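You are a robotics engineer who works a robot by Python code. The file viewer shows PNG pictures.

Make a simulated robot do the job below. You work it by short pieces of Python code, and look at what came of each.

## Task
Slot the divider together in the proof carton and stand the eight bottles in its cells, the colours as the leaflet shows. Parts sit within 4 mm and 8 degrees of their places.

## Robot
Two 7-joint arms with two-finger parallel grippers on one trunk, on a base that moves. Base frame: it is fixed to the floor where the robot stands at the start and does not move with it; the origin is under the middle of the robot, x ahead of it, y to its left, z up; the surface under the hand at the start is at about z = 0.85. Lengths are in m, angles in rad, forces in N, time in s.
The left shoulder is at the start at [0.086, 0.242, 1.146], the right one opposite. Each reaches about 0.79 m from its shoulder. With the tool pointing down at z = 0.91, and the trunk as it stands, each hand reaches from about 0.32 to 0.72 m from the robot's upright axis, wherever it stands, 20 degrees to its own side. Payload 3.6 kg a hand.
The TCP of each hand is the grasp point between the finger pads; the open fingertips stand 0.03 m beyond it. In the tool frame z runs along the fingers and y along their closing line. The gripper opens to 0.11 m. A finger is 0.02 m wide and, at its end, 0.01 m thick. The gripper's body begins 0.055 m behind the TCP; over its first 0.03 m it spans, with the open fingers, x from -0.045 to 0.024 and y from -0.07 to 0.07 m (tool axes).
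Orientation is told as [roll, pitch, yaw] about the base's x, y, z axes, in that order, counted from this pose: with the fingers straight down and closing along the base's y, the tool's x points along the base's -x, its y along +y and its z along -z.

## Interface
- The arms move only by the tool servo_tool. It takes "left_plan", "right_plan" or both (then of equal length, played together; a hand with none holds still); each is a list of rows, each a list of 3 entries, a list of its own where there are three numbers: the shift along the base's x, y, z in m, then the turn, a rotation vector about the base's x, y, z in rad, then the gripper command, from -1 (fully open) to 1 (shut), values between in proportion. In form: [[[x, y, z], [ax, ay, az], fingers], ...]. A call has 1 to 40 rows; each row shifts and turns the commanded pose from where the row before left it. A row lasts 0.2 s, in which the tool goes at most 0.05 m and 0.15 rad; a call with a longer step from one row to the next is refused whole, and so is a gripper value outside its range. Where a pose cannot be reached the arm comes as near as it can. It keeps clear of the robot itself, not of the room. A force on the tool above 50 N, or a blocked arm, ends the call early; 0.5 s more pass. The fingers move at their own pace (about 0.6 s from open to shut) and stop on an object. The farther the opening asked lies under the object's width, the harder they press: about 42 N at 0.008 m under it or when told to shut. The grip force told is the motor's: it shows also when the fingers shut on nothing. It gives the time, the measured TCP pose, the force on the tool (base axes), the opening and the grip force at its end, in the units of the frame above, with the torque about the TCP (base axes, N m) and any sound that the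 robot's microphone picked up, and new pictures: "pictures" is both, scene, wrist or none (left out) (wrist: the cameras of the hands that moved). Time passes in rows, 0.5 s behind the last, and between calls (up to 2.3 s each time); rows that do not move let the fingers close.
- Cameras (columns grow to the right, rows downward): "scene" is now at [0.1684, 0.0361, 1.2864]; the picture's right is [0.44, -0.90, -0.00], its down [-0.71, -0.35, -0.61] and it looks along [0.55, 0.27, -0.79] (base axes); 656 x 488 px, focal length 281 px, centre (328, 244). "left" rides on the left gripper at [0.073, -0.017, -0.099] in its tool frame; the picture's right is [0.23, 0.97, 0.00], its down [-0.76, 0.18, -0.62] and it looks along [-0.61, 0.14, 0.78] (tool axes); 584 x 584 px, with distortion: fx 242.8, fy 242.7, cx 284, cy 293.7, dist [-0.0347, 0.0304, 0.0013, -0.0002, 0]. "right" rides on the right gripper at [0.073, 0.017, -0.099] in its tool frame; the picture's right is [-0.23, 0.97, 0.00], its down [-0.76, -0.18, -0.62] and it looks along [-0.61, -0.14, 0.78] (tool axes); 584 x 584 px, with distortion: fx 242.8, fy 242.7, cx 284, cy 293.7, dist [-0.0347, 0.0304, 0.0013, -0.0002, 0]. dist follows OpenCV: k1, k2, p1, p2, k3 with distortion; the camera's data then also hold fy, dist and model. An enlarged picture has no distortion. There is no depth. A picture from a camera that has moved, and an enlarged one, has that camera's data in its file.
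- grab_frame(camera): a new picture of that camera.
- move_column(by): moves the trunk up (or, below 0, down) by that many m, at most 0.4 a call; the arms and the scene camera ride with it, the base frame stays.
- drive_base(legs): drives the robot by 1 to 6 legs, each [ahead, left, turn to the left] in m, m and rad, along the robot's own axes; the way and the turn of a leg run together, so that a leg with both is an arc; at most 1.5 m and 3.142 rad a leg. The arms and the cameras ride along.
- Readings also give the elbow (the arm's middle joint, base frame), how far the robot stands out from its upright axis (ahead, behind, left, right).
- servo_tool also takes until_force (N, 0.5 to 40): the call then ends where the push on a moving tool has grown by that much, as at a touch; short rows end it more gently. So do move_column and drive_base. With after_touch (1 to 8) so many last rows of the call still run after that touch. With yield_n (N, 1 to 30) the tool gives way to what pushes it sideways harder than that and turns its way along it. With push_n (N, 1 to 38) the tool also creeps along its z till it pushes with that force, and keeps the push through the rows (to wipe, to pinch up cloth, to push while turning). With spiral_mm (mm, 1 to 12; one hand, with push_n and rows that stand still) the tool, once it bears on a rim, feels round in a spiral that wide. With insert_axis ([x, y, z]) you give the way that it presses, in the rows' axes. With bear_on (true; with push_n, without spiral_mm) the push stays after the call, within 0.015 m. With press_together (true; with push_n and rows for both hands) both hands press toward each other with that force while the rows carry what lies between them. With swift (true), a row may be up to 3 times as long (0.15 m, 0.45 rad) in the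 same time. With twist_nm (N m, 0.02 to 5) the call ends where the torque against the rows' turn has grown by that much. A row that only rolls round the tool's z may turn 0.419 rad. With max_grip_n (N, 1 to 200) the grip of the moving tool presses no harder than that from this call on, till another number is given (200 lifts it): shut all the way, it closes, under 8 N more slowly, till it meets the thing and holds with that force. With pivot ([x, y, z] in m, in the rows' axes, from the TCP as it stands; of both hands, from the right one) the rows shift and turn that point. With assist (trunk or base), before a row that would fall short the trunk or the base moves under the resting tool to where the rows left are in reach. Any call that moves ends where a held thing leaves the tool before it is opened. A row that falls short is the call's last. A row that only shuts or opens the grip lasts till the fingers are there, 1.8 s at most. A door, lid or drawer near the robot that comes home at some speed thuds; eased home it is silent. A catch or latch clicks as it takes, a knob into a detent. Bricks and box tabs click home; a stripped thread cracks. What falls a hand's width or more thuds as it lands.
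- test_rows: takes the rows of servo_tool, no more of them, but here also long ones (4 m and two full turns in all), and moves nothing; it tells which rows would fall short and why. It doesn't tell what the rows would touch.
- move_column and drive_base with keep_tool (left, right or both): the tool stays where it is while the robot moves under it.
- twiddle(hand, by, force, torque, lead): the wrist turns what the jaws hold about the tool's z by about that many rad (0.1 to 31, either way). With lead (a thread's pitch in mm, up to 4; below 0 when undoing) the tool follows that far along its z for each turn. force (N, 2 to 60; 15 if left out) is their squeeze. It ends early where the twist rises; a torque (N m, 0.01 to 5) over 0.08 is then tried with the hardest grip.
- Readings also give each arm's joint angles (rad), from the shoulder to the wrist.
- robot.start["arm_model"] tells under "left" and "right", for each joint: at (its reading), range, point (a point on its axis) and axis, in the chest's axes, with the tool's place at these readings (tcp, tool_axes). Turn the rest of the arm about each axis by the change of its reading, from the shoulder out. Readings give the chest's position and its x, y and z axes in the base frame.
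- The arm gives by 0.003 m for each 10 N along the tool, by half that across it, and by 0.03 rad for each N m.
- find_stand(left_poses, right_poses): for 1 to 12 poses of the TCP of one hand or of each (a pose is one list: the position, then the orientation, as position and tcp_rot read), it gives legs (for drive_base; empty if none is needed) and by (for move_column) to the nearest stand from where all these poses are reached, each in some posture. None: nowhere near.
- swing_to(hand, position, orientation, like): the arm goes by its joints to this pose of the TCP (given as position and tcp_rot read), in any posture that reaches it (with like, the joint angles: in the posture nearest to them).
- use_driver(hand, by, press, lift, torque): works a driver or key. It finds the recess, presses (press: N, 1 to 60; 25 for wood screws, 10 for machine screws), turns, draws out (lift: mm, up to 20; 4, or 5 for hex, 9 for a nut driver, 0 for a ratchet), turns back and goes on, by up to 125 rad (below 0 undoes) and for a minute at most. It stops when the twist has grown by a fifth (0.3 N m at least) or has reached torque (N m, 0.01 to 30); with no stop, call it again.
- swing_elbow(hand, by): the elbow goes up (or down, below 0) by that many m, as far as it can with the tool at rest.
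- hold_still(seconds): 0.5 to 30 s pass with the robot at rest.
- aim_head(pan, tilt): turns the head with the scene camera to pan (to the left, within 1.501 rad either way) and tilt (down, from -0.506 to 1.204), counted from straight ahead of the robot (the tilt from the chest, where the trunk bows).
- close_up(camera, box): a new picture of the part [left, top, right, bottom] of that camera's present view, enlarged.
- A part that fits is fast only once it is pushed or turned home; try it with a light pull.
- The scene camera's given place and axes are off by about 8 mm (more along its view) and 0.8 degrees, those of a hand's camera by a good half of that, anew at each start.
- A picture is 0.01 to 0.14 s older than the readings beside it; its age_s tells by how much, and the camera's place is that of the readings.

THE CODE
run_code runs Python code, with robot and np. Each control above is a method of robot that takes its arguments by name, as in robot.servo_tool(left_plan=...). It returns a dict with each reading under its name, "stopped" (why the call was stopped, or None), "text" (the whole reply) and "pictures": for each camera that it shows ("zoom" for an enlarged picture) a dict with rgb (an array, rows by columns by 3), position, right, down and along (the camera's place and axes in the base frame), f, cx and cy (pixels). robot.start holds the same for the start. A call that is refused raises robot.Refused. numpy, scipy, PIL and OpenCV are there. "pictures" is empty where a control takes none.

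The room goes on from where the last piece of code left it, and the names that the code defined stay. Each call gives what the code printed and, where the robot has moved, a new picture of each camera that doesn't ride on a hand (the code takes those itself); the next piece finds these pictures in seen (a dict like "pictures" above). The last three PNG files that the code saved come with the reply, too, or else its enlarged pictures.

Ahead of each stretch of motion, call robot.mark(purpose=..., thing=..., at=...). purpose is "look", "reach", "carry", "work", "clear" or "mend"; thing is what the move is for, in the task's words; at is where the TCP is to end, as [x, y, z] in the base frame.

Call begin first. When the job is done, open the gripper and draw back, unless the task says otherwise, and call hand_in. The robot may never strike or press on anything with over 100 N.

Request:
begin()

```text
The code runs in /workdir/runs/start0.
t: 0.0
left_position: [0.4475, 0.2746, 1.1646]
left_tcp_rot: [-0.001, 0.001, 0.0]
left_force: [-0.5, -0.4, 1.6]
left_ft_torque: [-0.01, -0.03, -0.01]
left_width: 0.11
left_finger_force: 0.1
left_joint angles: [2.494, 0.916, -1.855, 1.801, 2.861, -2.22, 1.663]
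left_elbow: [0.246, 0.4733, 1.282]
right_position: [0.3447, -0.0497, 1.1612]
right_tcp_rot: [-0.001, 0.002, 0.001]
right_force: [0.1, 0.0, 0.4]
right_ft_torque: [-0.03, 0.0, -0.01]
right_width: 0.11
right_finger_force: 0.1
right_joint angles: [2.272, 0.394, -1.407, 1.969, -1.7, 2.096, -2.204]
right_elbow: [0.3446, -0.3374, 1.2969]
trunk travel left (down, up): [-0.263, 0.5]
robot x, y, heading: [-0.0001, -0.0004, 0.001]
stands out: [0.501, 0.272, 0.544, 0.394]
chest position: [0.0664, 0.0011, 1.1502]
chest axes: [[0.983, 0.0, -0.1836], [0.0, 1.0, -0.0001], [0.1836, 0.0001, 0.983]]
head pan, tilt: [0.459, 0.915]
at 0 s; pictures: scene
```

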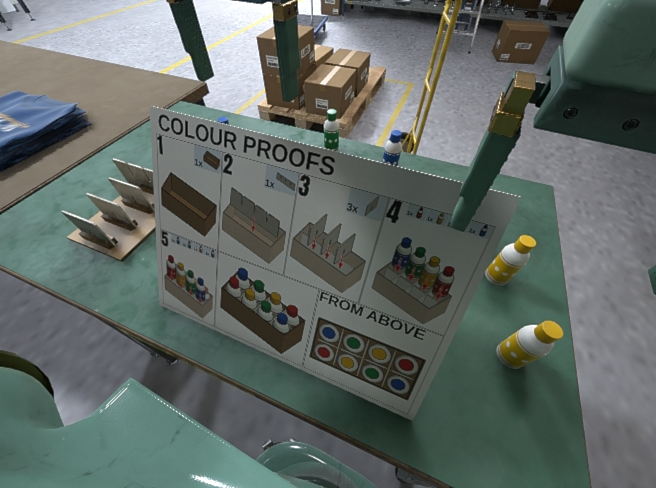

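```python
from PIL import Image
import cv2, json
def save(p,name):
    Image.fromarray(p['rgb']).save(name)
print(robot.start.keys())
print(json.dumps(robot.start['arm_model'],default=lambda o:np.array(o).tolist()))
r=robot.close_up(camera='scene',box=[140,90,540,430]); save(r['pictures']['zoom'],'a.png')
L0=robot.grab_frame(camera='left')['pictures']['left']; save(L0,'b.png')
R0=robot.grab_frame(camera='right')['pictures']['right']; save(R0,'c.png')
print({k:v for k,v in L0.items() if k!='rgb'})
```

```text
dict_keys(['stopped', 'text', 't', 'left_position', 'left_tcp_rot', 'left_force', 'left_ft_torque', 'left_width', 'left_finger_force', 'left_joint angles', 'left_elbow', 'right_position', 'right_tcp_rot', 'right_force', 'right_ft_torque', 'right_width', 'right_finger_force', 'right_joint angles', 'right_elbow', 'trunk travel left (down, up)', 'robot x, y, heading', 'stands out', 'chest position', 'chest axes', 'head pan, tilt', 'pictures', 'arm_model'])
{"left": {"at": [2.49495, 0.91577, -1.85494, 1.8017, 2.8599, -2.21971, 1.66417], "range": [[-1.15192, 2.96706], [-0.40143, 2.56563], [-2.56563, 2.56563], [0.03491, 2.51327], [-2.86234, 2.86234], [-2.86234, 2.86234], [-3.00197, 3.00197]], "point": [[0.0193, 0.1736, 0.0002], [0.0193, 0.2416, 0.0002], [0.0537, 0.3158, 0.0457], [0.1537, 0.472, 0.1648], [0.2221, 0.4214, 0.2106], [0.3357, 0.2744, 0.2725], [0.3459, 0.2743, 0.2185]], "axis": [[0.0, -1.0, -0.0001], [-0.7984, -0.0001, 0.6021], [-0.3668, -0.793, -0.4864], [0.6326, 0.1708, -0.7554], [-0.5801, 0.7507, -0.316], [-0.9398, 0.0798, 0.3322], [-0.1848, 0.0005, 0.9828]], "slides": [false, false, false, false, false, false, false], "tcp": [0.3708, 0.2743, 0.0858], "tool_axes": [[-0.9828, -0.0013, -0.1848], [-0.0012, 1.0, -0.0007], [0.1848, -0.0005, -0.9828]]}, "right": {"at":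 [2.27259, 0.39427, -1.40743, 1.96838, -1.6996, 2.09684, -2.20487], "range": [[-1.15192, 2.96706], [-0.40143, 2.56563], [-2.56563, 2.56563], [0.03491, 2.51327], [-2.86234, 2.86234], [-2.86234, 2.86234], [-3.00197, 3.00197]], "point": [[0.0193, -0.1738, 0.0002], [0.0193, -0.2418, 0.0002], [0.0853, -0.2778, 0.056], [0.2446, -0.3351, 0.197], [0.2561, -0.244, 0.2273], [0.236, -0.0504, 0.2487], [0.246, -0.0504, 0.1946]], "axis": [[0.0, -1.0, -0.0001], [0.646, 0.0001, -0.7633], [0.7048, -0.3841, 0.5964], [-0.6851, -0.1502, 0.7128], [-0.103, 0.9887, 0.1093], [-0.5946, 0.5125, -0.6195], [0.1831, 0.0, -0.9831]], "slides": [false, false, false, false, false, false, false], "tcp": [0.2708, -0.0504, 0.0619], "tool_axes": [[-0.9831, -0.0008, -0.1832], [-0.0008, 1.0, -0.0001], [0.1831, 0.0, -0.9831]]}}
{'position': array([0.376 , 0.2576, 1.263 ]), 'right': array([-2.282e-01,  9.737e-01, -5.000e-04]), 'down': array([0.7613, 0.1787, 0.6232]), 'along': array([ 0.6069,  0.1418, -0.782 ]), 'f': 242.8, 'cx': 284.0, 'cy': 293.7, 'fy': 242.7, 'dist': array([-0.0347,  0.0304,  0.0013, -0.0002,  0.    ]), 'model': 'radial', 'age_s': 0.053}
at 0 s; pictures: a.png, b.png, c.png
```

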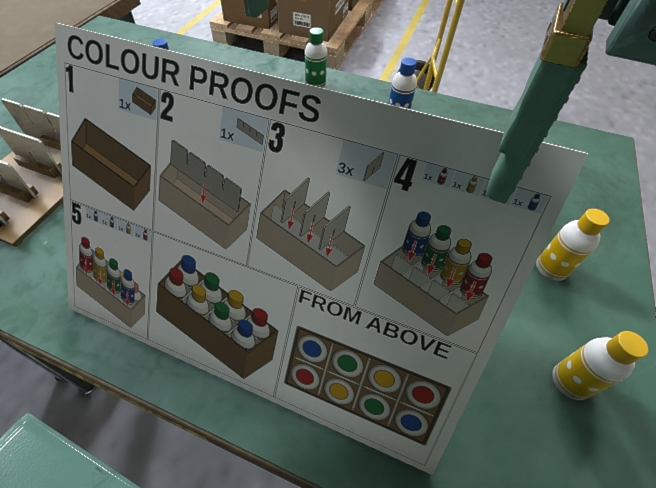

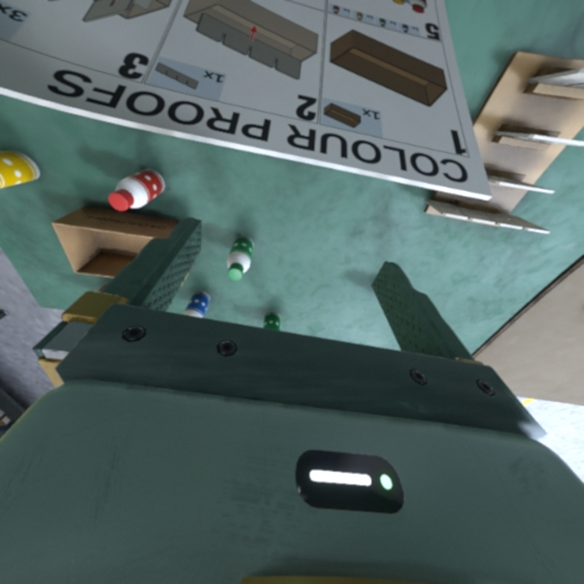

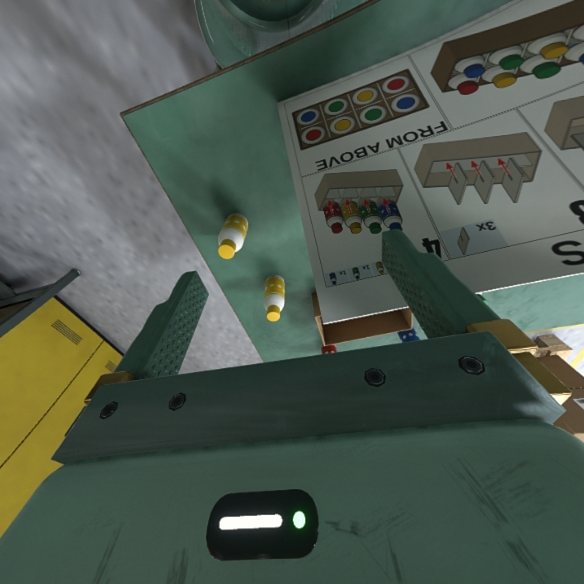

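```python
from scipy.spatial.transform import Rotation as Rot
np.set_printoptions(precision=4,suppress=True,linewidth=150)
def ray(p,u,v):
    if 'dist' in p and p['dist'] is not None and np.any(p['dist']):
        K=np.array([[p['f'],0,p['cx']],[0,p.get('fy',p['f']),p['cy']],[0,0,1.]])
        x,y=cv2.undistortPointsIter(np.array([[[u,v]]],float),K,np.array(p['dist'],float),None,None,(3,100,1e-10))[0,0]
    else:
        x=(u-p['cx'])/p['f']; y=(v-p['cy'])/p.get('fy',p['f'])
    d=np.array(p['along'])+x*np.array(p['right'])+y*np.array(p['down'])
    return np.array(p['position'],float), d/np.linalg.norm(d)
def onz(p,u,v,z):
    o,d=ray(p,u,v); return o+d*(z-o[2])/d[2]
def proj(p,X):
    X=np.atleast_2d(X)-p['position']
    c=np.stack([X@p['right'],X@p['down'],X@p['along']],1)
    x=c[:,0]/c[:,2]; y=c[:,1]/c[:,2]
    if 'dist' in p and p['dist'] is not None:
        k1,k2,p1,p2,k3=p['dist']; r2=x*x+y*y; s=1+k1*r2+k2*r2*r2+k3*r2**3
        x,y=x*s+2*p1*x*y+p2*(r2+2*x*x), y*s+p1*(r2+2*y*y)+2*p2*x*y
    return np.stack([x*p['f']+p['cx'],y*p.get('fy',p['f'])+p['cy']],1)
def tri(*obs):
    A=np.zeros((3,3));b=np.zeros(3);rs=[]
    for p,u,v in obs:
        o,d=ray(p,u,v); M=np.eye(3)-np.outer(d,d); A+=M;b+=M@o; rs.append((M,o))
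    X=np.linalg.solve(A,b)
    return X,[round(float(np.linalg.norm(M@(X-o))),4) for M,o in rs]
S0=robot.start['pictures']['scene']
for n,uv in dict(leafBL=(162,306),leafBR=(413,419),yel1=(510,355),yel2=(498,276),tabFR=(554,186),tabR=(590,487),tabFL=(180,101),tabN=(0,270),tabN2=(440,487),rack1=(67,236),rack2=(120,260)).items():
    print(n,onz(S0,*uv,0.85))
print('TL',tri((S0,151,106),(L0,492,197)))
print('BR',tri((S0,413,419),(R0,278,101)))
print('TR',tri((S0,520,196),(R0,322,324)))
print('ycap1',tri((S0,551,330),(R0,226,252)))
print('ycap2',tri((S0,527,241),(R0,273,316)))
print(onz(R0,121,114,.85))
for n,uv in dict(red=(155,182),green=(243,245),green2=(272,320),blue=(200,300),cart=(53,222)).items():
    print(n,onz(L0,*uv,0.85))
r=robot.close_up(camera='scene',box=[290,280,460,410]); save(r['pictures']['zoom'],'a.png')
r=robot.close_up(camera='scene',box=[150,120,380,300]); save(r['pictures']['zoom'],'b.png')
r=robot.close_up(camera='scene',box=[40,145,190,265]); save(r['pictures']['zoom'],'c.png'); Z_rack0=r['pictures']['zoom']
```

```text
leafBL [0.2288 0.3764 0.85  ]
leafBR [ 0.2571 -0.0456  0.85  ]
yel1 [ 0.402  -0.1536  0.85  ]
yel2 [ 0.5401 -0.122   0.85  ]
tabFR [ 0.856  -0.2117  0.85  ]
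tabR [ 0.2826 -0.2513  0.85  ]
tabFL [0.7801 0.871  0.85  ]
tabN [0.1498 0.6967 0.85  ]
tabN2 [ 0.2044 -0.0931  0.85  ]
rack1 [0.256  0.6632 0.85  ]
rack2 [0.2625 0.5186 0.85  ]
TL (array([0.3902, 0.3951, 1.1093]), [0.002, 0.002])
BR (array([ 0.2653, -0.0452,  0.8276]), [0.0058, 0.0058])
TR (array([ 0.4302, -0.0373,  1.1048]), [0.0038, 0.0038])
ycap1 (array([ 0.439 , -0.1753,  0.9019]), [0.0051, 0.0051])
ycap2 (array([ 0.5824, -0.1311,  0.917 ]), [0.0053, 0.0053])
[ 0.2353 -0.2518  0.85  ]
red [0.5204 0.0787 0.85  ]
green [0.6001 0.2307 0.85  ]
green2 [0.781  0.3229 0.85  ]
blue [0.7567 0.1542 0.85  ]
cart [ 0.6313 -0.1019  0.85  ]
at 0 s; pictures: a.png, b.png, c.png
```

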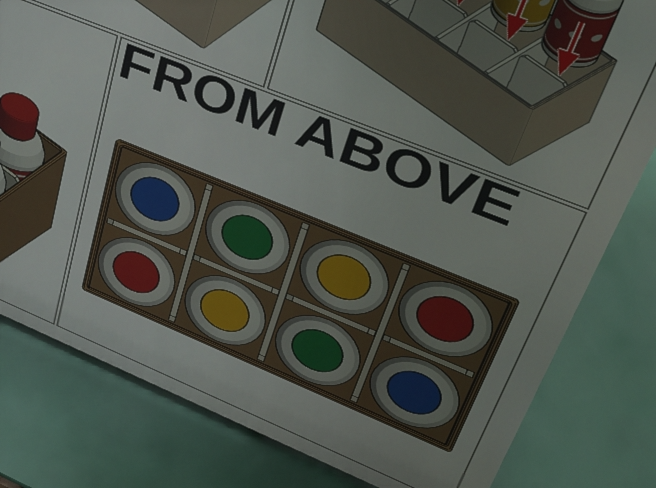

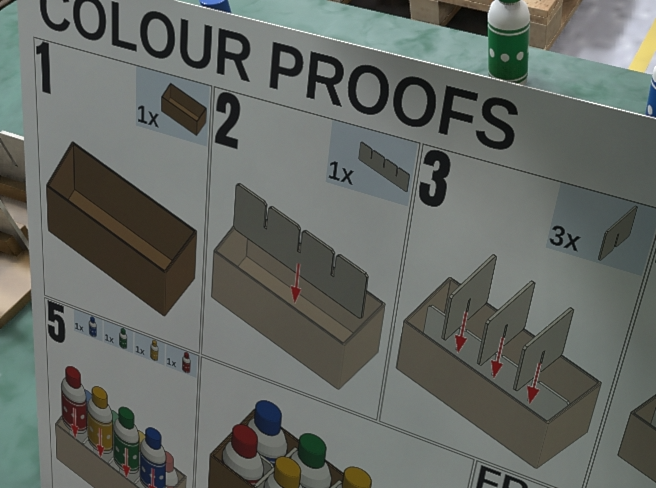

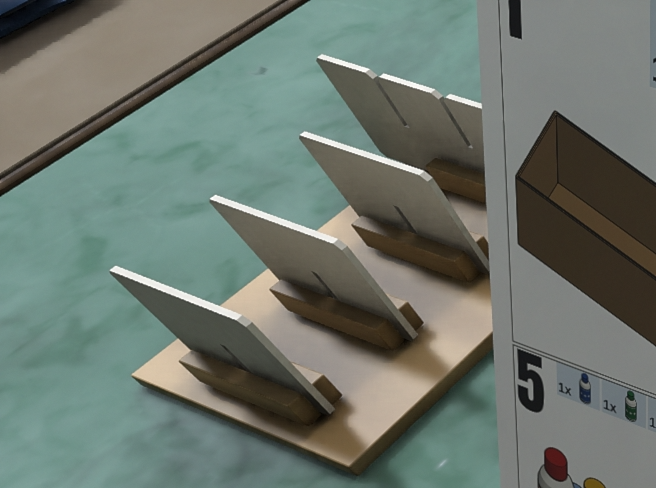

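```python
robot.mark(purpose='look',thing='proof carton and bottles behind the leaflet',at=[0.4475,0.2746,1.46])
r=robot.move_column(by=0.3); print(r['text'])
L1=robot.grab_frame(camera='left')['pictures']['left']; save(L1,'b.png')
R1=robot.grab_frame(camera='right')['pictures']['right']; save(R1,'c.png')
```

```text
t: 4.3
left_position: [0.4476, 0.2746, 1.4652]
left_tcp_rot: [-0.002, 0.002, -0.002]
left_force: [0.4, 0.6, -0.3]
left_ft_torque: [0.0, 0.0, -0.01]
left_width: 0.11
left_finger_force: 0.0
left_joint angles: [2.314, 0.763, -1.993, 1.541, 2.796, -2.103, 1.419]
left_elbow: [0.2128, 0.4398, 1.6056]
right_position: [0.3446, -0.0495, 1.4601]
right_tcp_rot: [-0.003, 0.003, 0.003]
right_force: [-0.3, -0.2, -0.1]
right_ft_torque: [0.01, 0.0, -0.03]
right_width: 0.11
right_finger_force: 0.0
right_joint angles: [2.189, 0.374, -1.625, 1.777, -1.637, 1.986, -2.395]
right_elbow: [0.2742, -0.3258, 1.6193]
trunk travel left (down, up): [-0.563, 0.2]
robot x, y, heading: [-0.0001, -0.0004, 0.001]
stands out: [0.499, 0.272, 0.514, 0.385]
chest position: [0.0056, -0.0001, 1.4497]
chest axes: [[0.9999, 0.0, -0.0129], [0.0, 1.0, -0.0001], [0.0129, 0.0001, 0.9999]]
head pan, tilt: [0.459, 0.915]
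at 4 s; pictures: scene, b.png, c.png
```

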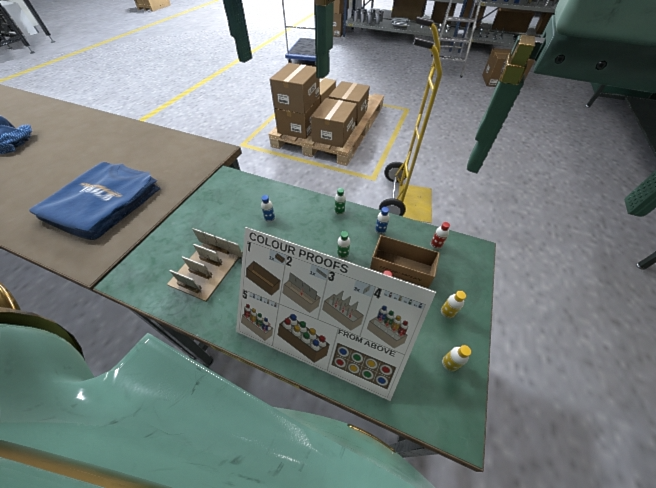

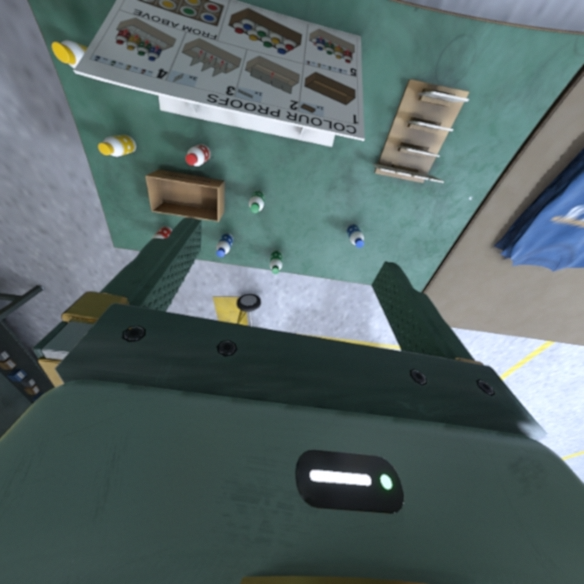

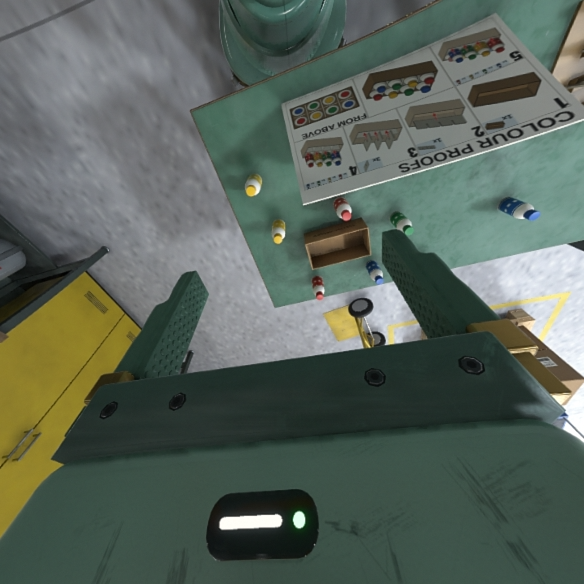

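```python
S1=seen['scene']; st1=r
def zoom(cam,box,name=None):
    p=robot.close_up(camera=cam,box=[int(b) for b in box])['pictures']['zoom']
    if name: save(p,name)
    return p
ZS1=zoom('scene',[320,180,480,300],'a.png')
ZL1=zoom('left',[130,130,290,290],'b.png')
ZR1=zoom('right',[260,160,420,320],'c.png')
for p in (S1,ZS1,ZL1,ZR1): print({k:v for k,v in p.items() if k!='rgb'})
```

```text
{'position': array([0.0893, 0.0361, 1.59  ]), 'right': array([ 0.443 , -0.8965, -0.0001]), 'down': array([-0.7103, -0.351 , -0.6101]), 'along': array([ 0.5469,  0.2704, -0.7923]), 'f': 280.9, 'cx': 328.0, 'cy': 244.0, 'age_s': 0.04}
{'position': array([0.0893, 0.0361, 1.59  ]), 'right': array([ 0.443 , -0.8965, -0.0001]), 'down': array([-0.7103, -0.351 , -0.6101]), 'along': array([ 0.5469,  0.2704, -0.7923]), 'f': 1142.3, 'cx': 35.2, 'cy': 260.3, 'age_s': 0.04}
{'position': array([0.3752, 0.2576, 1.564 ]), 'right': array([-0.2278,  0.9738, -0.0012]), 'down': array([0.7626, 0.1792, 0.6217]), 'along': array([ 0.6055,  0.1406, -0.7833]), 'f': 874.4, 'cx': 561.2, 'cy': 597.2, 'age_s': 0.044}
{'position': array([ 0.2733, -0.0324,  1.5587]), 'right': array([ 0.2258,  0.9742, -0.0026]), 'down': array([ 0.7646, -0.1755,  0.6201]), 'along': array([ 0.6037, -0.1419, -0.7845]), 'f': 875.7, 'cx': 87.4, 'cy': 488.8, 'age_s': 0.025}
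at 4 s; pictures: a.png, b.png, c.png
```

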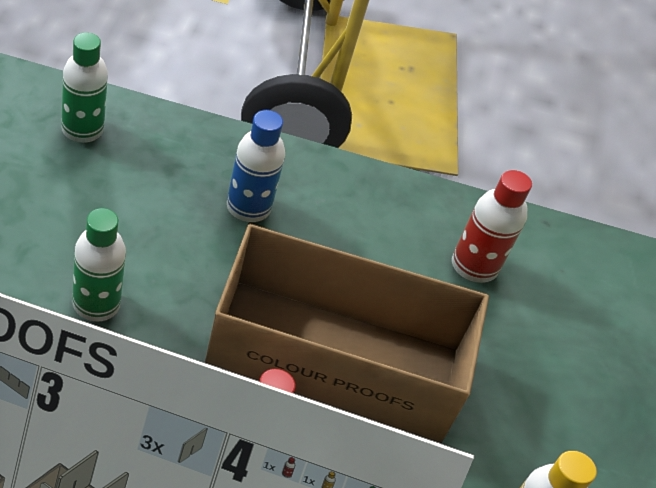

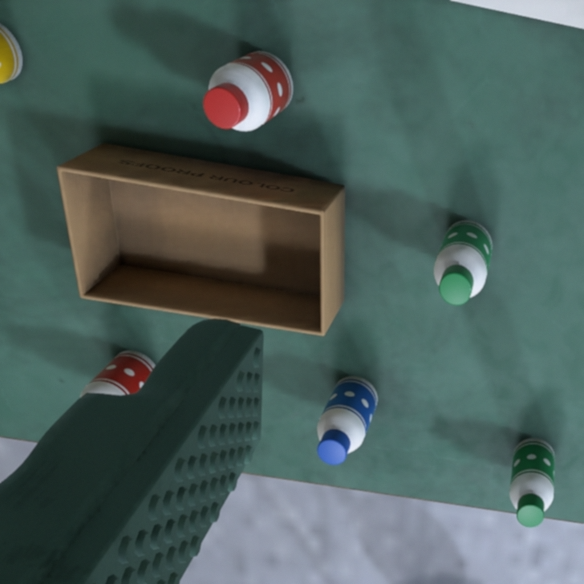

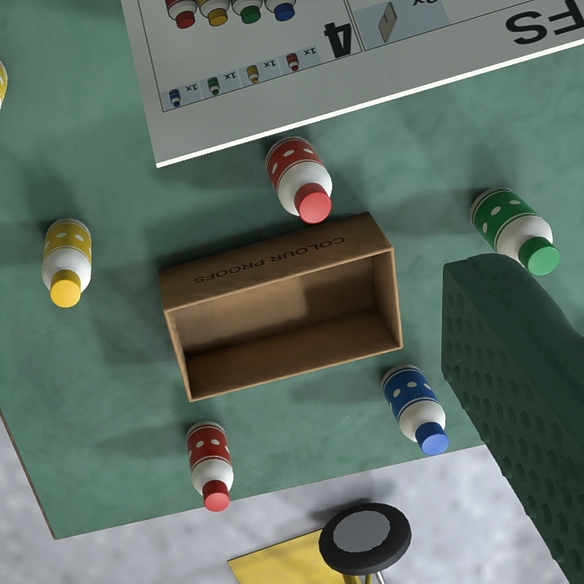

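```python
for n,o in dict(
 NL=[(ZS1,216,315),(ZL1,325,210),(ZR1,393,246)],
 NR=[(ZS1,470,393),(ZL1,58,167),(ZR1,163,309)],
 FL=[(ZS1,249,224),(ZL1,324,335),(ZR1,403,348)],
 FR=[(ZS1,488,294),(ZL1,80,298),(ZR1,190,402)],
 redN=[(ZS1,278,380),(ZL1,222,108),(ZR1,315,207)],
 greenN=[(ZS1,102,220),(ZL1,455,289),(ZR1,543,260)],
 blueM=[(ZS1,267,120),(ZL1,332,452),(ZR1,434,443)],
 greenF=[(ZS1,87,42),(ZL1,530,516)],
 redF=[(ZS1,515,181),(ZR1,216,501)],
 yelF=[(ZS1,576,465),(ZR1,65,293)],
 ).items(): print(n,tri(*o))
ZS1r=zoom('scene',[150,215,270,305],'a.png')
ZL1r=zoom('left',[360,70,480,190],'b.png')
ZL1s=zoom('left',[150,50,370,270],'c.png')
```

```text
NL (array([0.5841, 0.1322, 0.9041]), [0.007, 0.0035, 0.0102])
NR (array([ 0.5979, -0.0504,  0.9048]), [0.0055, 0.0037, 0.0089])
FL (array([0.6755, 0.1385, 0.907 ]), [0.0075, 0.003, 0.0102])
FR (array([ 0.6881, -0.0428,  0.9084]), [0.0068, 0.0031, 0.0098])
redN (array([0.5268, 0.0708, 0.9378]), [0.0052, 0.0035, 0.0085])
greenN (array([0.6061, 0.2336, 0.935 ]), [0.007, 0.0027, 0.0092])
blueM (array([0.7588, 0.1568, 0.9365]), [0.007, 0.0025, 0.0089])
greenF (array([0.7873, 0.3279, 0.9217]), [0.0031, 0.0031])
redF (array([ 0.8417, -0.0379,  0.8727]), [0.0053, 0.0053])
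yelF (array([ 0.5826, -0.1293,  0.886 ]), [0.0044, 0.0044])
at 4 s; pictures: a.png, b.png, c.png
```

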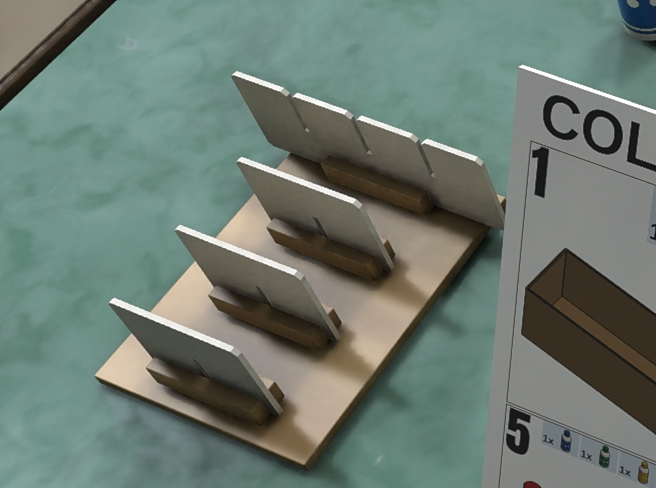

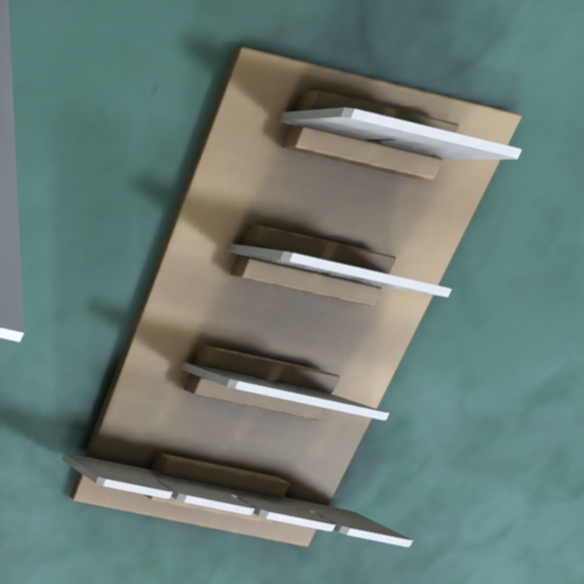

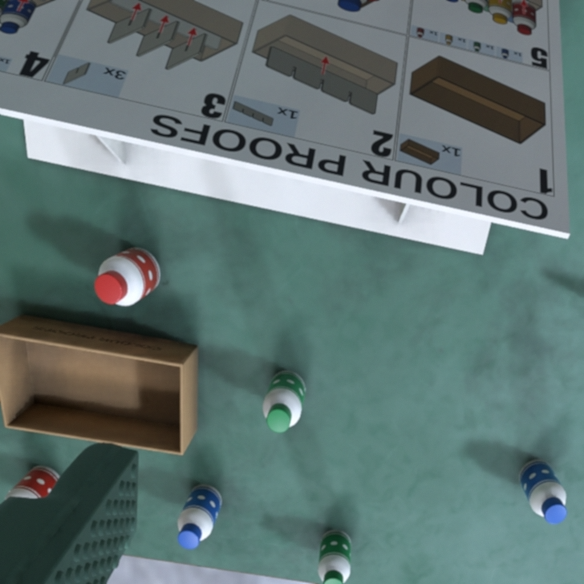

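```python
from scipy.optimize import least_squares
for p in (S0,S1,ZS1,ZS1r,Z_rack0): p['cam']='scene'
for p in (L0,L1,ZL1,ZL1r,ZL1s): p['cam']='left'
for p in (R0,R1,ZR1): p['cam']='right'
def zoom(cam,box,name=None):
    p=robot.close_up(camera=cam,box=[int(b) for b in box])['pictures']['zoom']; p['cam']=cam
    if name: save(p,name)
    return p
def grab(cam,name=None):
    p=robot.grab_frame(camera=cam)['pictures'][cam]; p['cam']=cam
    if name: save(p,name)
    return p
CAL={c:np.zeros(6) for c in ('scene','left','right')}
def cor(p,cal=None):
    c=(cal or CAL)[p['cam']]
    B=np.stack([p['right'],p['down'],p['along']],1)
    U,_,Vt=np.linalg.svd(B); B=U@Vt
    B2=B@Rot.from_rotvec(c[3:]).as_matrix()
    q=dict(p); q['position']=np.array(p['position'])+B@c[:3]; q['right'],q['down'],q['along']=B2.T
    return q
OBS=dict(
 NL=[(ZS1,216,315),(ZL1,325,210),(ZR1,393,246)],
 NR=[(ZS1,470,393),(ZL1,58,167),(ZR1,163,309),(L0,53,222)],
 FL=[(ZS1,249,224),(ZL1,324,335),(ZR1,403,348),(R0,414,329)],
 FR=[(ZS1,488,294),(ZL1,80,298),(ZR1,190,402),(R0,325,345),(L0,75,273)],
 redN=[(ZS1,278,380),(ZL1,222,108),(ZR1,315,207),(L0,119,200)],
 greenN=[(ZS1,102,220),(ZL1,455,289),(ZR1,543,260),(L0,234,274)],
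 blueM=[(ZS1,267,120),(ZL1,332,452),(ZR1,434,443),(S0,398,133)],
 greenF=[(ZS1,87,42),(ZL1,530,516),(S0,332,111)],
 redF=[(ZS1,515,181),(ZR1,216,501)],
 yelF=[(ZS1,576,465),(ZR1,65,293),(S0,527,241),(R0,273,316)],
 yelN=[(S1,465,350),(R1,252,191),(S0,551,330),(R0,226,252),(L1,62,51)],
 blueL=[(S1,265,197),(ZL1s,555,511),(R1,535,215)],
 TL=[(S0,151,106),(L0,492,197),(ZS1r,520,66),(ZL1r,23,336)],
 TR=[(S0,520,196),(R0,322,324),(ZS1,474,455),(ZR1,157,165),(L1,74,72)],
 BR=[(S0,413,419),(R0,278,101),(R1,281,103),(S1,391,400)],
 rk1=[(Z_rack0,132,376),(ZS1r,95,377),(ZL1r,521,115)],
 rk2=[(Z_rack0,355,469),(ZS1r,305,463),(ZL1r,241,47),(L0,517,52)],
 s1L=[(Z_rack0,113,268),(ZS1r,112,299),(ZL1r,519,153)],
 s2L=[(Z_rack0,213,197),(ZS1r,179,227),(ZL1r,449,292)],
 s3L=[(Z_rack0,303,133),(ZS1r,240,159),(ZL1r,386,416),(L0,553,192)],
 lL=[(Z_rack0,321,56),(ZS1r,236,73),(ZL1r,410,543),(L0,549,232)],
 s1R=[(Z_rack0,240,318),(ZS1r,232,349),(ZL1r,354,114)],
 s2R=[(Z_rack0,333,240),(ZS1r,297,273),(ZL1r,293,259)],
 s3R=[(Z_rack0,423,173),(ZS1r,355,201),(ZL1r,237,385)],
 lR=[(ZS1r,476,157),(ZL1r,107,484)],
 tabFR=[(S0,554,186),(S1,495,243),(ZR1,55,538),(L1,114,247)],
 tabNR=[(S1,484,470),(R1,192,110),(R0,121,114)],
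)
PRI={'scene':np.array([.005,.005,.008,.009,.009,.009]),'left':np.array([.003,.003,.005,.005,.005,.005]),'right':np.array([.003,.003,.005,.005,.005,.005])}
def BA(OBS,extra=None,verbose=True):
    names=list(OBS); cams=list(CAL)
    X0=np.array([tri(*[(cor(p),u,v) for p,u,v in OBS[n]])[0] for n in names])
    x0=np.concatenate([np.concatenate([CAL[c] for c in cams]),X0.ravel()])
    pics={}
    for i,n in enumerate(names):
        for p,u,v in OBS[n]: pics.setdefault(id(p),[p,[],[]]); pics[id(p)][1].append(i); pics[id(p)][2].append((u,v))
    def res(x,rep=False):
        cal={c:x[6*i:6*i+6] for i,c in enumerate(cams)}; X=x[18:].reshape(-1,3); out=[]
        for p,idx,uv in pics.values():
            e=proj(cor(p,cal),X[idx])-np.array(uv); sig=np.hypot(1.0,p['f']*0.0015)
            out.append(e.ravel()/sig)
            if rep: print(p['cam'],round(p['f']),{names[i]:tuple(np.round(k,1).tolist()) for i,k in zip(idx,e)})
        for c in cams: out.append(cal[c]/PRI[c])
        if extra: out.append(extra(cal,dict(zip(names,X))))
        return np.concatenate(out)
    s=least_squares(res,x0,loss='soft_l1',x_scale=0.01)
    if verbose: res(s.x,True)
    C=np.linalg.inv(s.jac.T@s.jac); sd=np.sqrt(np.diag(C))
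    for i,c in enumerate(cams): CAL[c]=s.x[6*i:6*i+6]; print(c,CAL[c],sd[6*i:6*i+6])
    P=dict(zip(names,s.x[18:].reshape(-1,3)))
    for n,d in zip(names,sd[18:].reshape(-1,3)): print(n,P[n],d)
    return P
P=BA(OBS)
FL_a=zoom('left',[140,200,240,300],'a.png'); FL_b=zoom('left',[350,240,450,340],'b.png')
```

```text
scene 1142 {'NL': (-0.8, -0.7), 'NR': (-0.5, 0.9), 'FL': (0.2, -2.0), 'FR': (0.5, -1.0), 'redN': (-0.4, 2.5), 'greenN': (1.2, -0.2), 'blueM': (1.6, 0.2), 'greenF': (0.3, -1.5), 'redF': (0.4, 0.5), 'yelF': (1.1, 0.5), 'TR': (-0.2, 0.1)}
left 874 {'NL': (-0.4, 0.4), 'NR': (0.8, 0.0), 'FL': (-0.1, -0.3), 'FR': (1.3, -0.6), 'redN': (0.6, -0.0), 'greenN': (-0.1, -0.7), 'blueM': (0.2, -0.6), 'greenF': (0.1, -0.5)}
right 876 {'NL': (-0.6, -0.8), 'NR': (-0.2, 0.7), 'FL': (0.8, -0.4), 'FR': (-0.2, -0.1), 'redN': (0.1, -0.0), 'greenN': (0.1, 0.3), 'blueM': (0.2, 0.9), 'redF': (0.5, 0.2), 'yelF': (0.4, 0.1), 'TR': (-1.0, 0.5), 'tabFR': (-0.1, 0.2)}
left 243 {'NR': (-0.5, 0.2), 'FR': (-0.1, -0.1), 'redN': (-0.9, 1.7), 'greenN': (0.8, 0.0), 'TL': (-0.0, 0.1), 'rk2': (0.2, -0.3), 's3L': (1.3, -0.3), 'lL': (0.8, 0.1)}
right 243 {'FL': (-1.5, -0.4), 'FR': (-0.7, 0.5), 'yelF': (0.5, -0.5), 'yelN': (0.7, -1.7), 'TR': (1.2, -0.4), 'BR': (-0.3, 0.2), 'tabNR': (-0.1, -0.1)}
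scene 281 {'blueM': (-1.7, 0.1), 'greenF': (-0.0, 0.6), 'yelF': (0.0, -0.3), 'yelN': (0.1, -0.7), 'TL': (-0.5, 0.2), 'TR': (0.7, -0.0), 'BR': (0.2, 0.1), 'tabFR': (-1.0, -0.1)}
scene 281 {'yelN': (0.2, 0.4), 'blueL': (-0.0, 0.7), 'BR': (-0.5, -0.1), 'tabFR': (0.8, -0.3), 'tabNR': (-1.2, -0.2)}
right 243 {'yelN': (-1.0, -0.4), 'blueL': (0.3, 0.2), 'BR': (0.5, -0.2), 'tabNR': (-1.6, 0.5)}
left 243 {'yelN': (-0.8, 0.7), 'TR': (0.5, -0.2), 'tabFR': (-0.3, -0.4)}
left 638 {'blueL': (-0.1, 0.1)}
scene 1523 {'TL': (-0.4, 0.1), 'rk1': (0.1, -0.9), 'rk2': (1.2, 2.8), 's1L': (-0.5, 0.5), 's2L': (-1.2, -0.4), 's3L': (-0.1, -0.5), 'lL': (-0.7, -0.2), 's1R': (-0.2, -0.1), 's2R': (-2.4, -1.8), 's3R': (-0.3, -0.1), 'lR': (-1.0, -0.0)}
left 1170 {'TL': (-0.6, 0.1), 'rk1': (0.8, -0.6), 'rk2': (-0.5, 2.0), 's1L': (-0.1, 0.0), 's2L': (-0.6, -0.0), 's3L': (-0.9, 0.8), 'lL': (-1.8, 0.5), 's1R': (0.2, -0.2), 's2R': (0.3, -1.1), 's3R': (-0.3, 0.1), 'lR': (-0.5, 0.1)}
scene 1142 {'rk1': (1.0, -0.0), 'rk2': (-1.0, -0.2), 's1L': (0.1, -0.3), 's2L': (-0.0, 0.1), 's3L': (0.5, 0.7), 'lL': (-0.2, 0.7), 's1R': (0.3, -0.1), 's2R': (2.4, -0.1), 's3R': (-0.1, 0.1)}
scene [ 0.0011 -0.0024  0.0074  0.012   0.0042  0.0004] [0.0029 0.003  0.0037 0.0017 0.0026 0.0038]
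left [-0.0021  0.0015 -0.0023 -0.0022 -0.0003 -0.0083] [0.0027 0.0029 0.0038 0.0015 0.0027 0.004 ]
right [ 0.001  -0.006  -0.0014 -0.0024 -0.0031 -0.0028] [0.0025 0.0033 0.0038 0.0024 0.0032 0.0039]
NL [0.5801 0.1301 0.9211] [0.0037 0.0029 0.0049]
NR [ 0.5949 -0.0485  0.92  ] [0.0037 0.003  0.0043]
FL [0.669  0.1367 0.9256] [0.004  0.003  0.0048]
FR [ 0.6837 -0.0409  0.9235] [0.0039 0.0031 0.0043]
redN [0.5242 0.0701 0.9521] [0.0035 0.0028 0.0044]
greenN [0.6011 0.2288 0.9518] [0.0037 0.0029 0.0046]
blueM [0.753  0.1544 0.9509] [0.0043 0.0032 0.0046]
greenF [0.774  0.3204 0.9522] [0.0049 0.0034 0.0054]
redF [ 0.7798 -0.0335  0.9447] [0.0119 0.0034 0.0125]
yelF [ 0.5495 -0.1164  0.9507] [0.0043 0.003  0.0051]
yelN [ 0.4104 -0.1483  0.952 ] [0.0038 0.0031 0.0049]
blueL [0.6249 0.5257 0.956 ] [0.0048 0.0049 0.0075]
TL [0.391  0.3875 1.1147] [0.0034 0.0028 0.0037]
TR [ 0.4164 -0.0325  1.115 ] [0.0034 0.0025 0.0037]
BR [ 0.2647 -0.04    0.8639] [0.0034 0.0027 0.0081]
rk1 [0.2651 0.65   0.8568] [0.0039 0.0037 0.0042]
rk2 [0.2748 0.5118 0.8539] [0.0036 0.0032 0.004 ]
s1L [0.2868 0.6205 0.9236] [0.0038 0.0034 0.0039]
s2L [0.3367 0.6236 0.9236] [0.0038 0.0034 0.004 ]
s3L [0.3871 0.6271 0.923 ] [0.0038 0.0035 0.004 ]
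lL [0.4342 0.6739 0.9231] [0.0039 0.0038 0.0041]
s1R [0.2917 0.5447 0.9229] [0.0036 0.0032 0.0039]
s2R [0.3419 0.548  0.9239] [0.0037 0.0033 0.004 ]
s3R [0.3919 0.5505 0.9234] [0.0037 0.0032 0.004 ]
lR [0.4453 0.5111 0.9233] [0.0037 0.0036 0.0055]
tabFR [ 0.8727 -0.211   0.8492] [0.0069 0.0043 0.0066]
tabNR [ 0.2305 -0.2519  0.8476] [0.0037 0.0048 0.0086]
at 4 s; pictures: a.png, b.png
```

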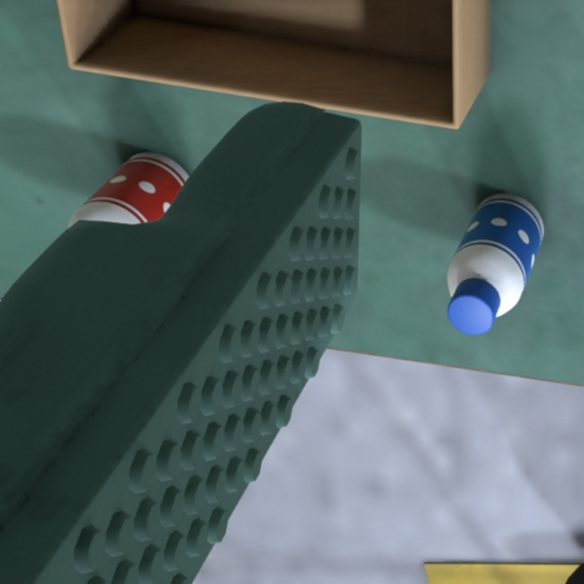

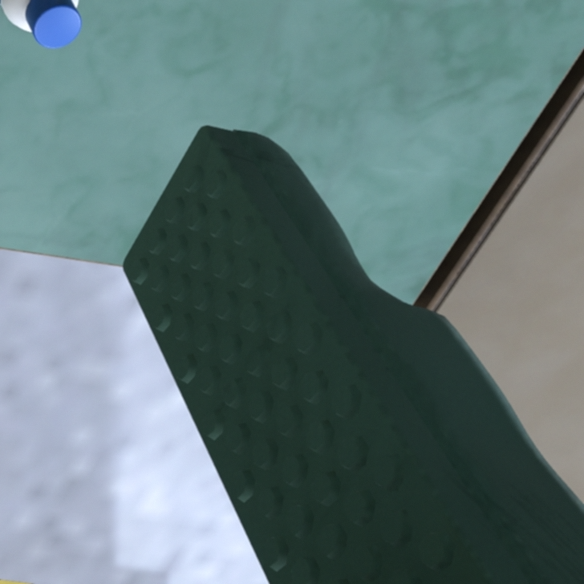

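```python
for n,uv in dict(plateNR=(431,222),plateFR=(432,188),wheelN=(392,212),wheelF=(397,178),palN=(347,165),palL=(270,145),palR=(382,105)).items(): print(n,onz(cor(S1),*uv,0))
for n,uv in dict(cab1=(140,328),cab2=(60,440),base=(285,82),baseL=(345,30),baseR=(222,45)).items(): print(n,onz(cor(R1),*uv,0),onz(cor(R1),*uv,0.3),onz(cor(R1),*uv,0.85))
for n,uv in dict(tFL=(222,166),tNL=(95,288),tNR=(484,470),tFR=(495,243),t2=(240,148)).items(): print(n,onz(cor(S1),*uv,0.85))
Zb=zoom('right',[190,0,370,180],'a.png')
Zc=zoom('scene',[280,360,450,488],'b.png')
print(robot.find_stand(left_poses=[[0.774,0.32,0.966,0,0,0]]))
print(robot.find_stand(left_poses=[[0.632,0.044,0.93,0,0,0],[0.44,0.59,0.93,0,0,-1.49],[0.29,0.58,0.93,0,0,-1.49]]))
```

```text
plateNR [ 1.7645 -0.0293 -0.    ]
plateFR [2.1624 0.0563 0.    ]
wheelN [ 1.7349  0.2731 -0.    ]
wheelF [2.1586 0.3654 0.    ]
palN [2.1347 0.8374 0.    ]
palL [2.0929 1.6556 0.    ]
palR [3.3823 0.9344 0.    ]
cab1 [ 1.5714 -1.7251  0.    ] [ 1.3201 -1.3984  0.3   ] [ 0.8595 -0.7993  0.85  ]
cab2 [ 3.558  -4.4297  0.    ] [ 2.9237 -3.5815  0.3   ] [ 1.7609 -2.0265  0.85  ]
base [ 0.188  -0.0172  0.    ] [ 0.2035 -0.0197  0.3   ] [ 0.2318 -0.0243  0.85  ]
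baseL [0.0882 0.2754 0.    ] [0.1229 0.2165 0.3   ] [0.1865 0.1085 0.85  ]
baseR [ 0.0063 -0.2679  0.    ] [ 0.0568 -0.2221  0.3   ] [ 0.1493 -0.1381  0.85  ]
tFL [0.7983 0.8839 0.85  ]
tNL [0.1635 0.8373 0.85  ]
tNR [ 0.2308 -0.2532  0.85  ]
tFR [ 0.8695 -0.2086  0.85  ]
t2 [0.9411 0.8975 0.85  ]
{'stopped': None, 'text': 'legs: [[0.075, 0.15, 0.0], [0.0, 0.0, -1.047]]\nby: -0.2', 'legs': [[0.075, 0.15, 0.0], [0.0, 0.0, -1.047]], 'by': -0.2, 'pictures': {}}
{'stopped': None, 'text': 'legs: [[0.0, 0.0, -0.524]]\nby: -0.3', 'legs': [[0.0, 0.0, -0.524]], 'by': -0.3, 'pictures': {}}
at 4 s; pictures: scene, a.png, b.png
```

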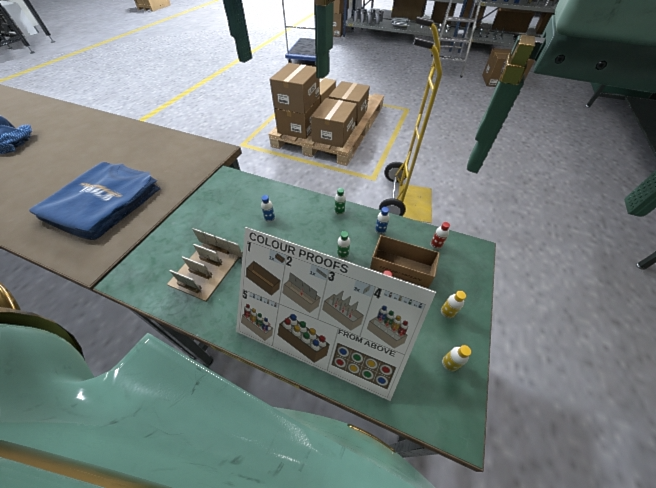

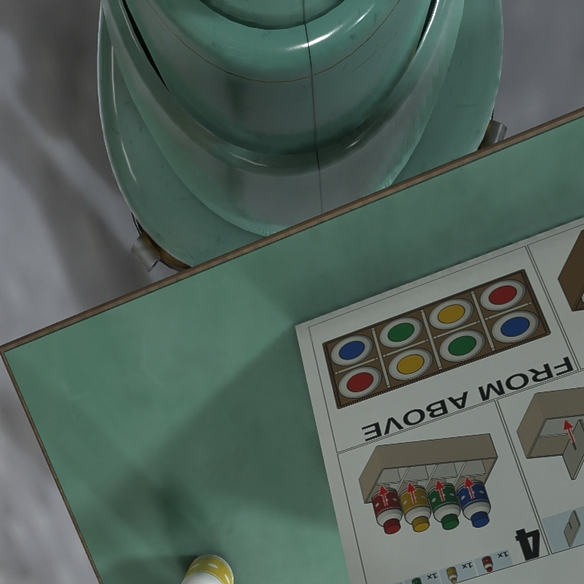

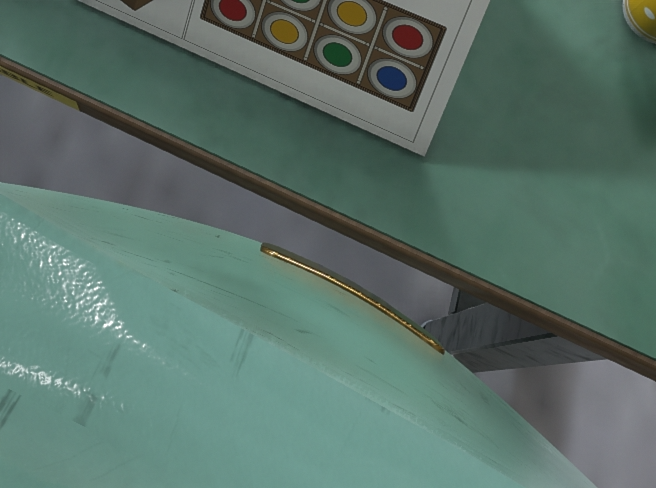

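```python
AM=robot.start['arm_model']
R_DOWN=np.diag([-1.,1,-1])
def rpy2R(rpy): return Rot.from_euler('xyz',rpy).as_matrix()@R_DOWN
def R2rpy(R): return Rot.from_matrix(R@R_DOWN).as_euler('xyz')
def fk(h,q,chest):
    m=AM[h]; R=np.eye(3); t=np.zeros(3); pts=[]
    for i in range(7):
        p=np.array(m['point'][i]); a=np.array(m['axis'][i]); a=a/np.linalg.norm(a)
        pts.append(R@p+t)
        Ri=Rot.from_rotvec(a*(q[i]-m['at'][i])).as_matrix()
        t=R@(p-Ri@p)+t; R=R@Ri
    cp,cR=chest
    return cR@(R@np.array(m['tcp'])+t)+cp, cR@R@np.array(m['tool_axes']).T, np.array(pts)@cR.T+cp
def chest_of(r): return np.array(r['chest position']),np.array(r['chest axes']).T
for h in ('left','right'):
    p,R,pts=fk(h,st1[h+'_joint angles'],chest_of(st1)); print(p,R2rpy(R),pts[3],st1[h+'_position'],st1[h+'_elbow'])
def chest_at(x,y,th,z=1.15,tilt=0.185):
    Rz=Rot.from_euler('z',th).as_matrix()
    return np.array([x,y,z])+Rz@[0.355*np.sin(tilt),0,0], Rz@Rot.from_euler('y',tilt).as_matrix()
def ik(h,p,R,chest,q0,w=0.003):
    rg=np.array(AM[h]['range']); q0=np.clip(q0,rg[:,0]+.03,rg[:,1]-.03)
    def f(q):
        pp,RR,_=fk(h,q,chest); return np.concatenate([pp-p,0.3*Rot.from_matrix(RR@R.T).as_rotvec(),w*(q-q0)])
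    s=least_squares(f,q0,bounds=(rg[:,0]+.02,rg[:,1]-.02)); return s.x,np.linalg.norm(s.fun[:6])
def trypath(h,poses,chest,q0):
    q=np.array(q0); p,R,_=fk(h,q,chest); 
    for n,p1,yaw in poses:
        R1_=rpy2R([0,0,yaw]); rv=Rot.from_matrix(R1_@R.T).as_rotvec()
        for s in np.linspace(0,1,6)[1:]:
            q,e=ik(h,p+(np.array(p1)-p)*s,Rot.from_rotvec(rv*s).as_matrix()@R,chest,q)
        p,R=np.array(p1),R1_
        print(h,n,round(e,4),np.round(q,2),'elbow',fk(h,q,chest)[2][3])
T=np.pi+0.075
ch=chest_at(1.035,0.33,T+0.5)
for sg in (1,-1):
    trypath('right',[('long',[0.44,0.592,0.935],T+sg*np.pi/2),('cart',[0.632,0.044,0.935],T+sg*np.pi/2),('s1',[0.29,0.583,0.935],T+sg*np.pi/2),('c1',[0.635,0.0,0.935],T)],ch,AM['right']['at'])
ch=chest_at(1.06,0.1,T-0.2)
trypath('left',[(n,[*P[n][:2],0.966],T) for n in ('redF','yelF','yelN','redN')]+[('c',[0.632,0.044,0.966],T)],ch,AM['left']['at'])
trypath('right',[(n,[*P[n][:2],0.966],T) for n in ('blueM','greenF','greenN','blueL')]+[('c',[0.632,0.044,0.966],T)],ch,AM['right']['at'])
def simlegs(legs,s=(0,0,0)):
    x,y,t=s; out=[]
    for a,l,w in legs:
        for i in range(50):
            tm=t+w/100; x+=(a*np.cos(tm)-l*np.sin(tm))/50; y+=(a*np.sin(tm)+l*np.cos(tm))/50; t+=w/50; out.append((x,y,t))
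    return np.array(out)
legs1=[[-0.13,-0.27,0.065],[0,-0.57,np.pi/2],[0,-0.64,0],[0,-0.285,np.pi/4]]
path=simlegs(legs1); print(path[49::50])
for pic,nm in ((R1,'a.png'),(S1,'b.png')):
    im=pic['rgb'].copy()
    for x,y,t in path[::12]:
        c=np.array([[x+.28*np.cos(a),y+.28*np.sin(a),0] for a in np.linspace(0,6.28,40)])
        for u,v in proj(cor(pic),c):
            if 0<=u<700 and 0<=v<600: cv2.circle(im,(int(u),int(v)),1,(255,0,0),-1)
    Image.fromarray(im).save(nm)
```

```text
[0.4477 0.2745 1.4649] [-0.0017  0.0018  0.0002] [0.2146 0.4379 1.6035] [0.4476, 0.2746, 1.4652] [0.2128, 0.4398, 1.6056]
[ 0.3448 -0.0502  1.4606] [-0.0007  0.0023  0.0019] [ 0.2733 -0.3288  1.6198] [0.3446, -0.0495, 1.4601] [0.2742, -0.3258, 1.6193]
right long 0.249 [ 2.03  1.31 -2.55  2.2  -2.75  1.24 -2.98] elbow [0.5884 0.6832 1.1497]
right cart 0.0491 [ 2.17  0.03 -2.16  1.68 -1.57  1.12 -2.98] elbow [0.5959 0.3153 1.2589]
right s1 0.2602 [ 1.94  1.28 -2.55  1.57 -2.68  0.5  -2.98] elbow [0.5827 0.6759 1.1421]
right c1 0.0 [ 2.07 -0.13 -2.13  1.22 -1.42  1.37 -1.89] elbow [0.6201 0.2709 1.2259]
right long 0.0 [ 1.97  1.72 -1.83  1.85 -2.21  1.87 -1.53] elbow [0.6765 0.7585 1.1352]
right cart 0.0 [ 1.76  0.12 -1.65  1.46 -2.12  1.81 -0.3 ] elbow [0.5647 0.3247 1.1464]
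right s1 0.0001 [ 1.87  1.23 -1.83  1.03 -2.    1.76 -1.83] elbow [0.5688 0.6557 1.1539]
right c1 0.0001 [ 1.81 -0.04 -1.73  1.22 -1.99  1.73 -1.93] elbow [0.5941 0.2845 1.16  ]
left redF 0.0467 [ 1.97  0.75 -1.74  2.49  2.27 -1.75  2.46] elbow [ 0.6804 -0.2885  1.1937]
left yelF 0.0 [ 1.8   0.99 -1.59  1.9   2.21 -1.92  1.73] elbow [ 0.7224 -0.3485  1.1538]
left yelN 0.0 [ 1.74  0.71 -1.52  1.14  2.19 -1.97  1.28] elbow [ 0.6696 -0.2766  1.1454]
left redN 0.0 [ 1.82  0.43 -1.63  1.57  2.22 -1.86  1.92] elbow [ 0.6403 -0.1949  1.1645]
left c 0.0 [ 1.88  0.59 -1.68  2.06  2.2  -1.79  2.22] elbow [ 0.6562 -0.2435  1.1786]
right blueM 0.0 [ 1.89  0.26 -1.65  2.22 -2.03  1.76 -1.93] elbow [0.7084 0.4389 1.1858]
right greenF 0.0109 [ 1.97  0.89 -1.76  2.49 -2.03  1.76 -2.3 ] elbow [0.8216 0.6    1.188 ]
right greenN 0.0 [ 1.92  0.42 -1.75  1.78 -1.97  1.73 -2.53] elbow [0.7278 0.4868 1.191 ]
right blueL 0.029 [ 2.5   0.97 -2.55  1.89 -1.71  1.34 -2.98] elbow [0.8819 0.6159 1.257 ]
right c 0.0 [ 2.17 -0.19 -1.99  1.47 -1.46  1.37 -2.26] elbow [0.7178 0.3009 1.2581]
[[-0.1211 -0.274   0.065 ]
 [ 0.2646 -0.6126  1.6358]
 [ 0.9032 -0.571   1.6358]
 [ 1.1524 -0.4483  2.4212]]
at 4 s; pictures: a.png, b.png
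```

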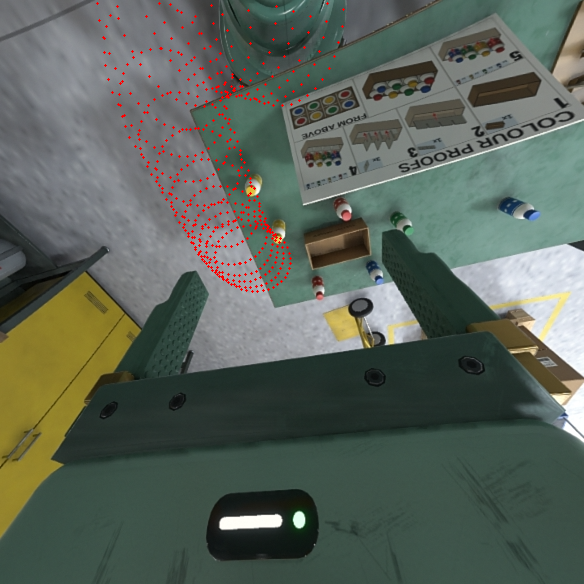

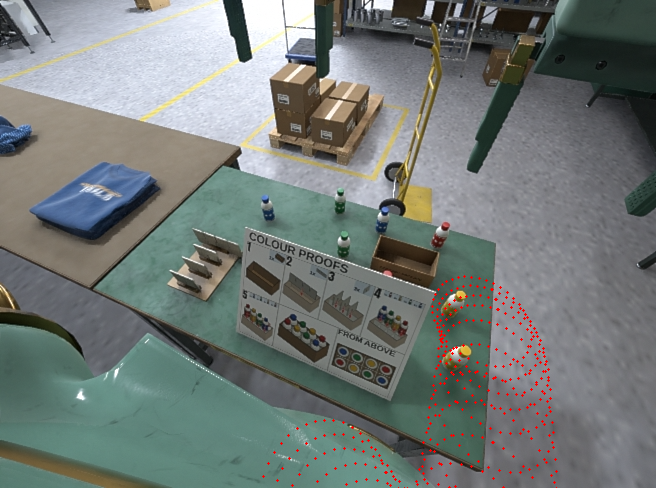

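```python
feet=[onz(cor(Zc),*uv,0.02) for uv in ((422,325),(455,288),(450,350))]
print(feet)
legs1=[[-0.17,-0.25,0.065],[0,-0.61,np.pi/2],[0,-0.64,0],[0,-0.30,np.pi/4]]
path=simlegs(legs1); print(path[49::50])
cl=min(np.min(np.linalg.norm(path[:,:2]-f[:2],axis=1)) for f in feet); print(cl,[np.linalg.norm(f[:2]) for f in feet])
if cl>0.285:
    robot.mark(purpose='reach',thing='divider strips and proof carton, from the table side that the leaflet does not block',at=[0.65,-0.38,1.465])
    r=robot.drive_base(legs=[[float(v) for v in l] for l in legs1]); print(r['text'])
    S2=r['pictures']['scene']; S2['cam']='scene'; st2=r
    L2=grab('left','a.png'); R2=grab('right','b.png')
```

```text
[array([ 0.2864, -0.1853,  0.02  ]), array([ 0.339 , -0.2096,  0.02  ]), array([ 0.278 , -0.2225,  0.02  ])]
[[-0.1618 -0.2553  0.065 ]
 [ 0.251  -0.6177  1.6358]
 [ 0.8896 -0.5761  1.6358]
 [ 1.1519 -0.4469  2.4212]]
0.34134449064969347 [np.float64(0.34115665140922063), np.float64(0.39857370771112566), np.float64(0.3561197184966784)]
t: 16.8
left_position: [0.6546, -0.3736, 1.4659]
left_tcp_rot: [-0.003, 0.002, 2.416]
left_force: [0.0, 0.7, 0.8]
left_ft_torque: [0.03, -0.04, 0.02]
left_width: 0.11
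left_finger_force: 0.1
left_joint angles: [2.316, 0.763, -1.993, 1.541, 2.798, -2.103, 1.419]
left_elbow: [0.7208, -0.6496, 1.6035]
right_position: [0.9471, -0.1994, 1.4596]
right_tcp_rot: [-0.003, 0.003, 2.418]
right_force: [0.4, -0.8, -0.2]
right_ft_torque: [0.03, -0.02, 0.02]
right_width: 0.11
right_finger_force: 0.0
right_joint angles: [2.189, 0.374, -1.625, 1.777, -1.637, 1.988, -2.396]
right_elbow: [1.1869, -0.0383, 1.6212]
trunk travel left (down, up): [-0.563, 0.2]
robot x, y, heading: [1.1708, -0.4632, 2.414]
stands out: [0.498, 0.319, 0.515, 0.383]
chest position: [1.1675, -0.4613, 1.4508]
chest axes: [[-0.7475, 0.6641, -0.013], [-0.6642, -0.7476, -0.0009], [-0.0103, 0.0079, 0.9999]]
head pan, tilt: [0.459, 0.915]
cut short: leg 2
at 17 s; pictures: scene, a.png, b.png
```

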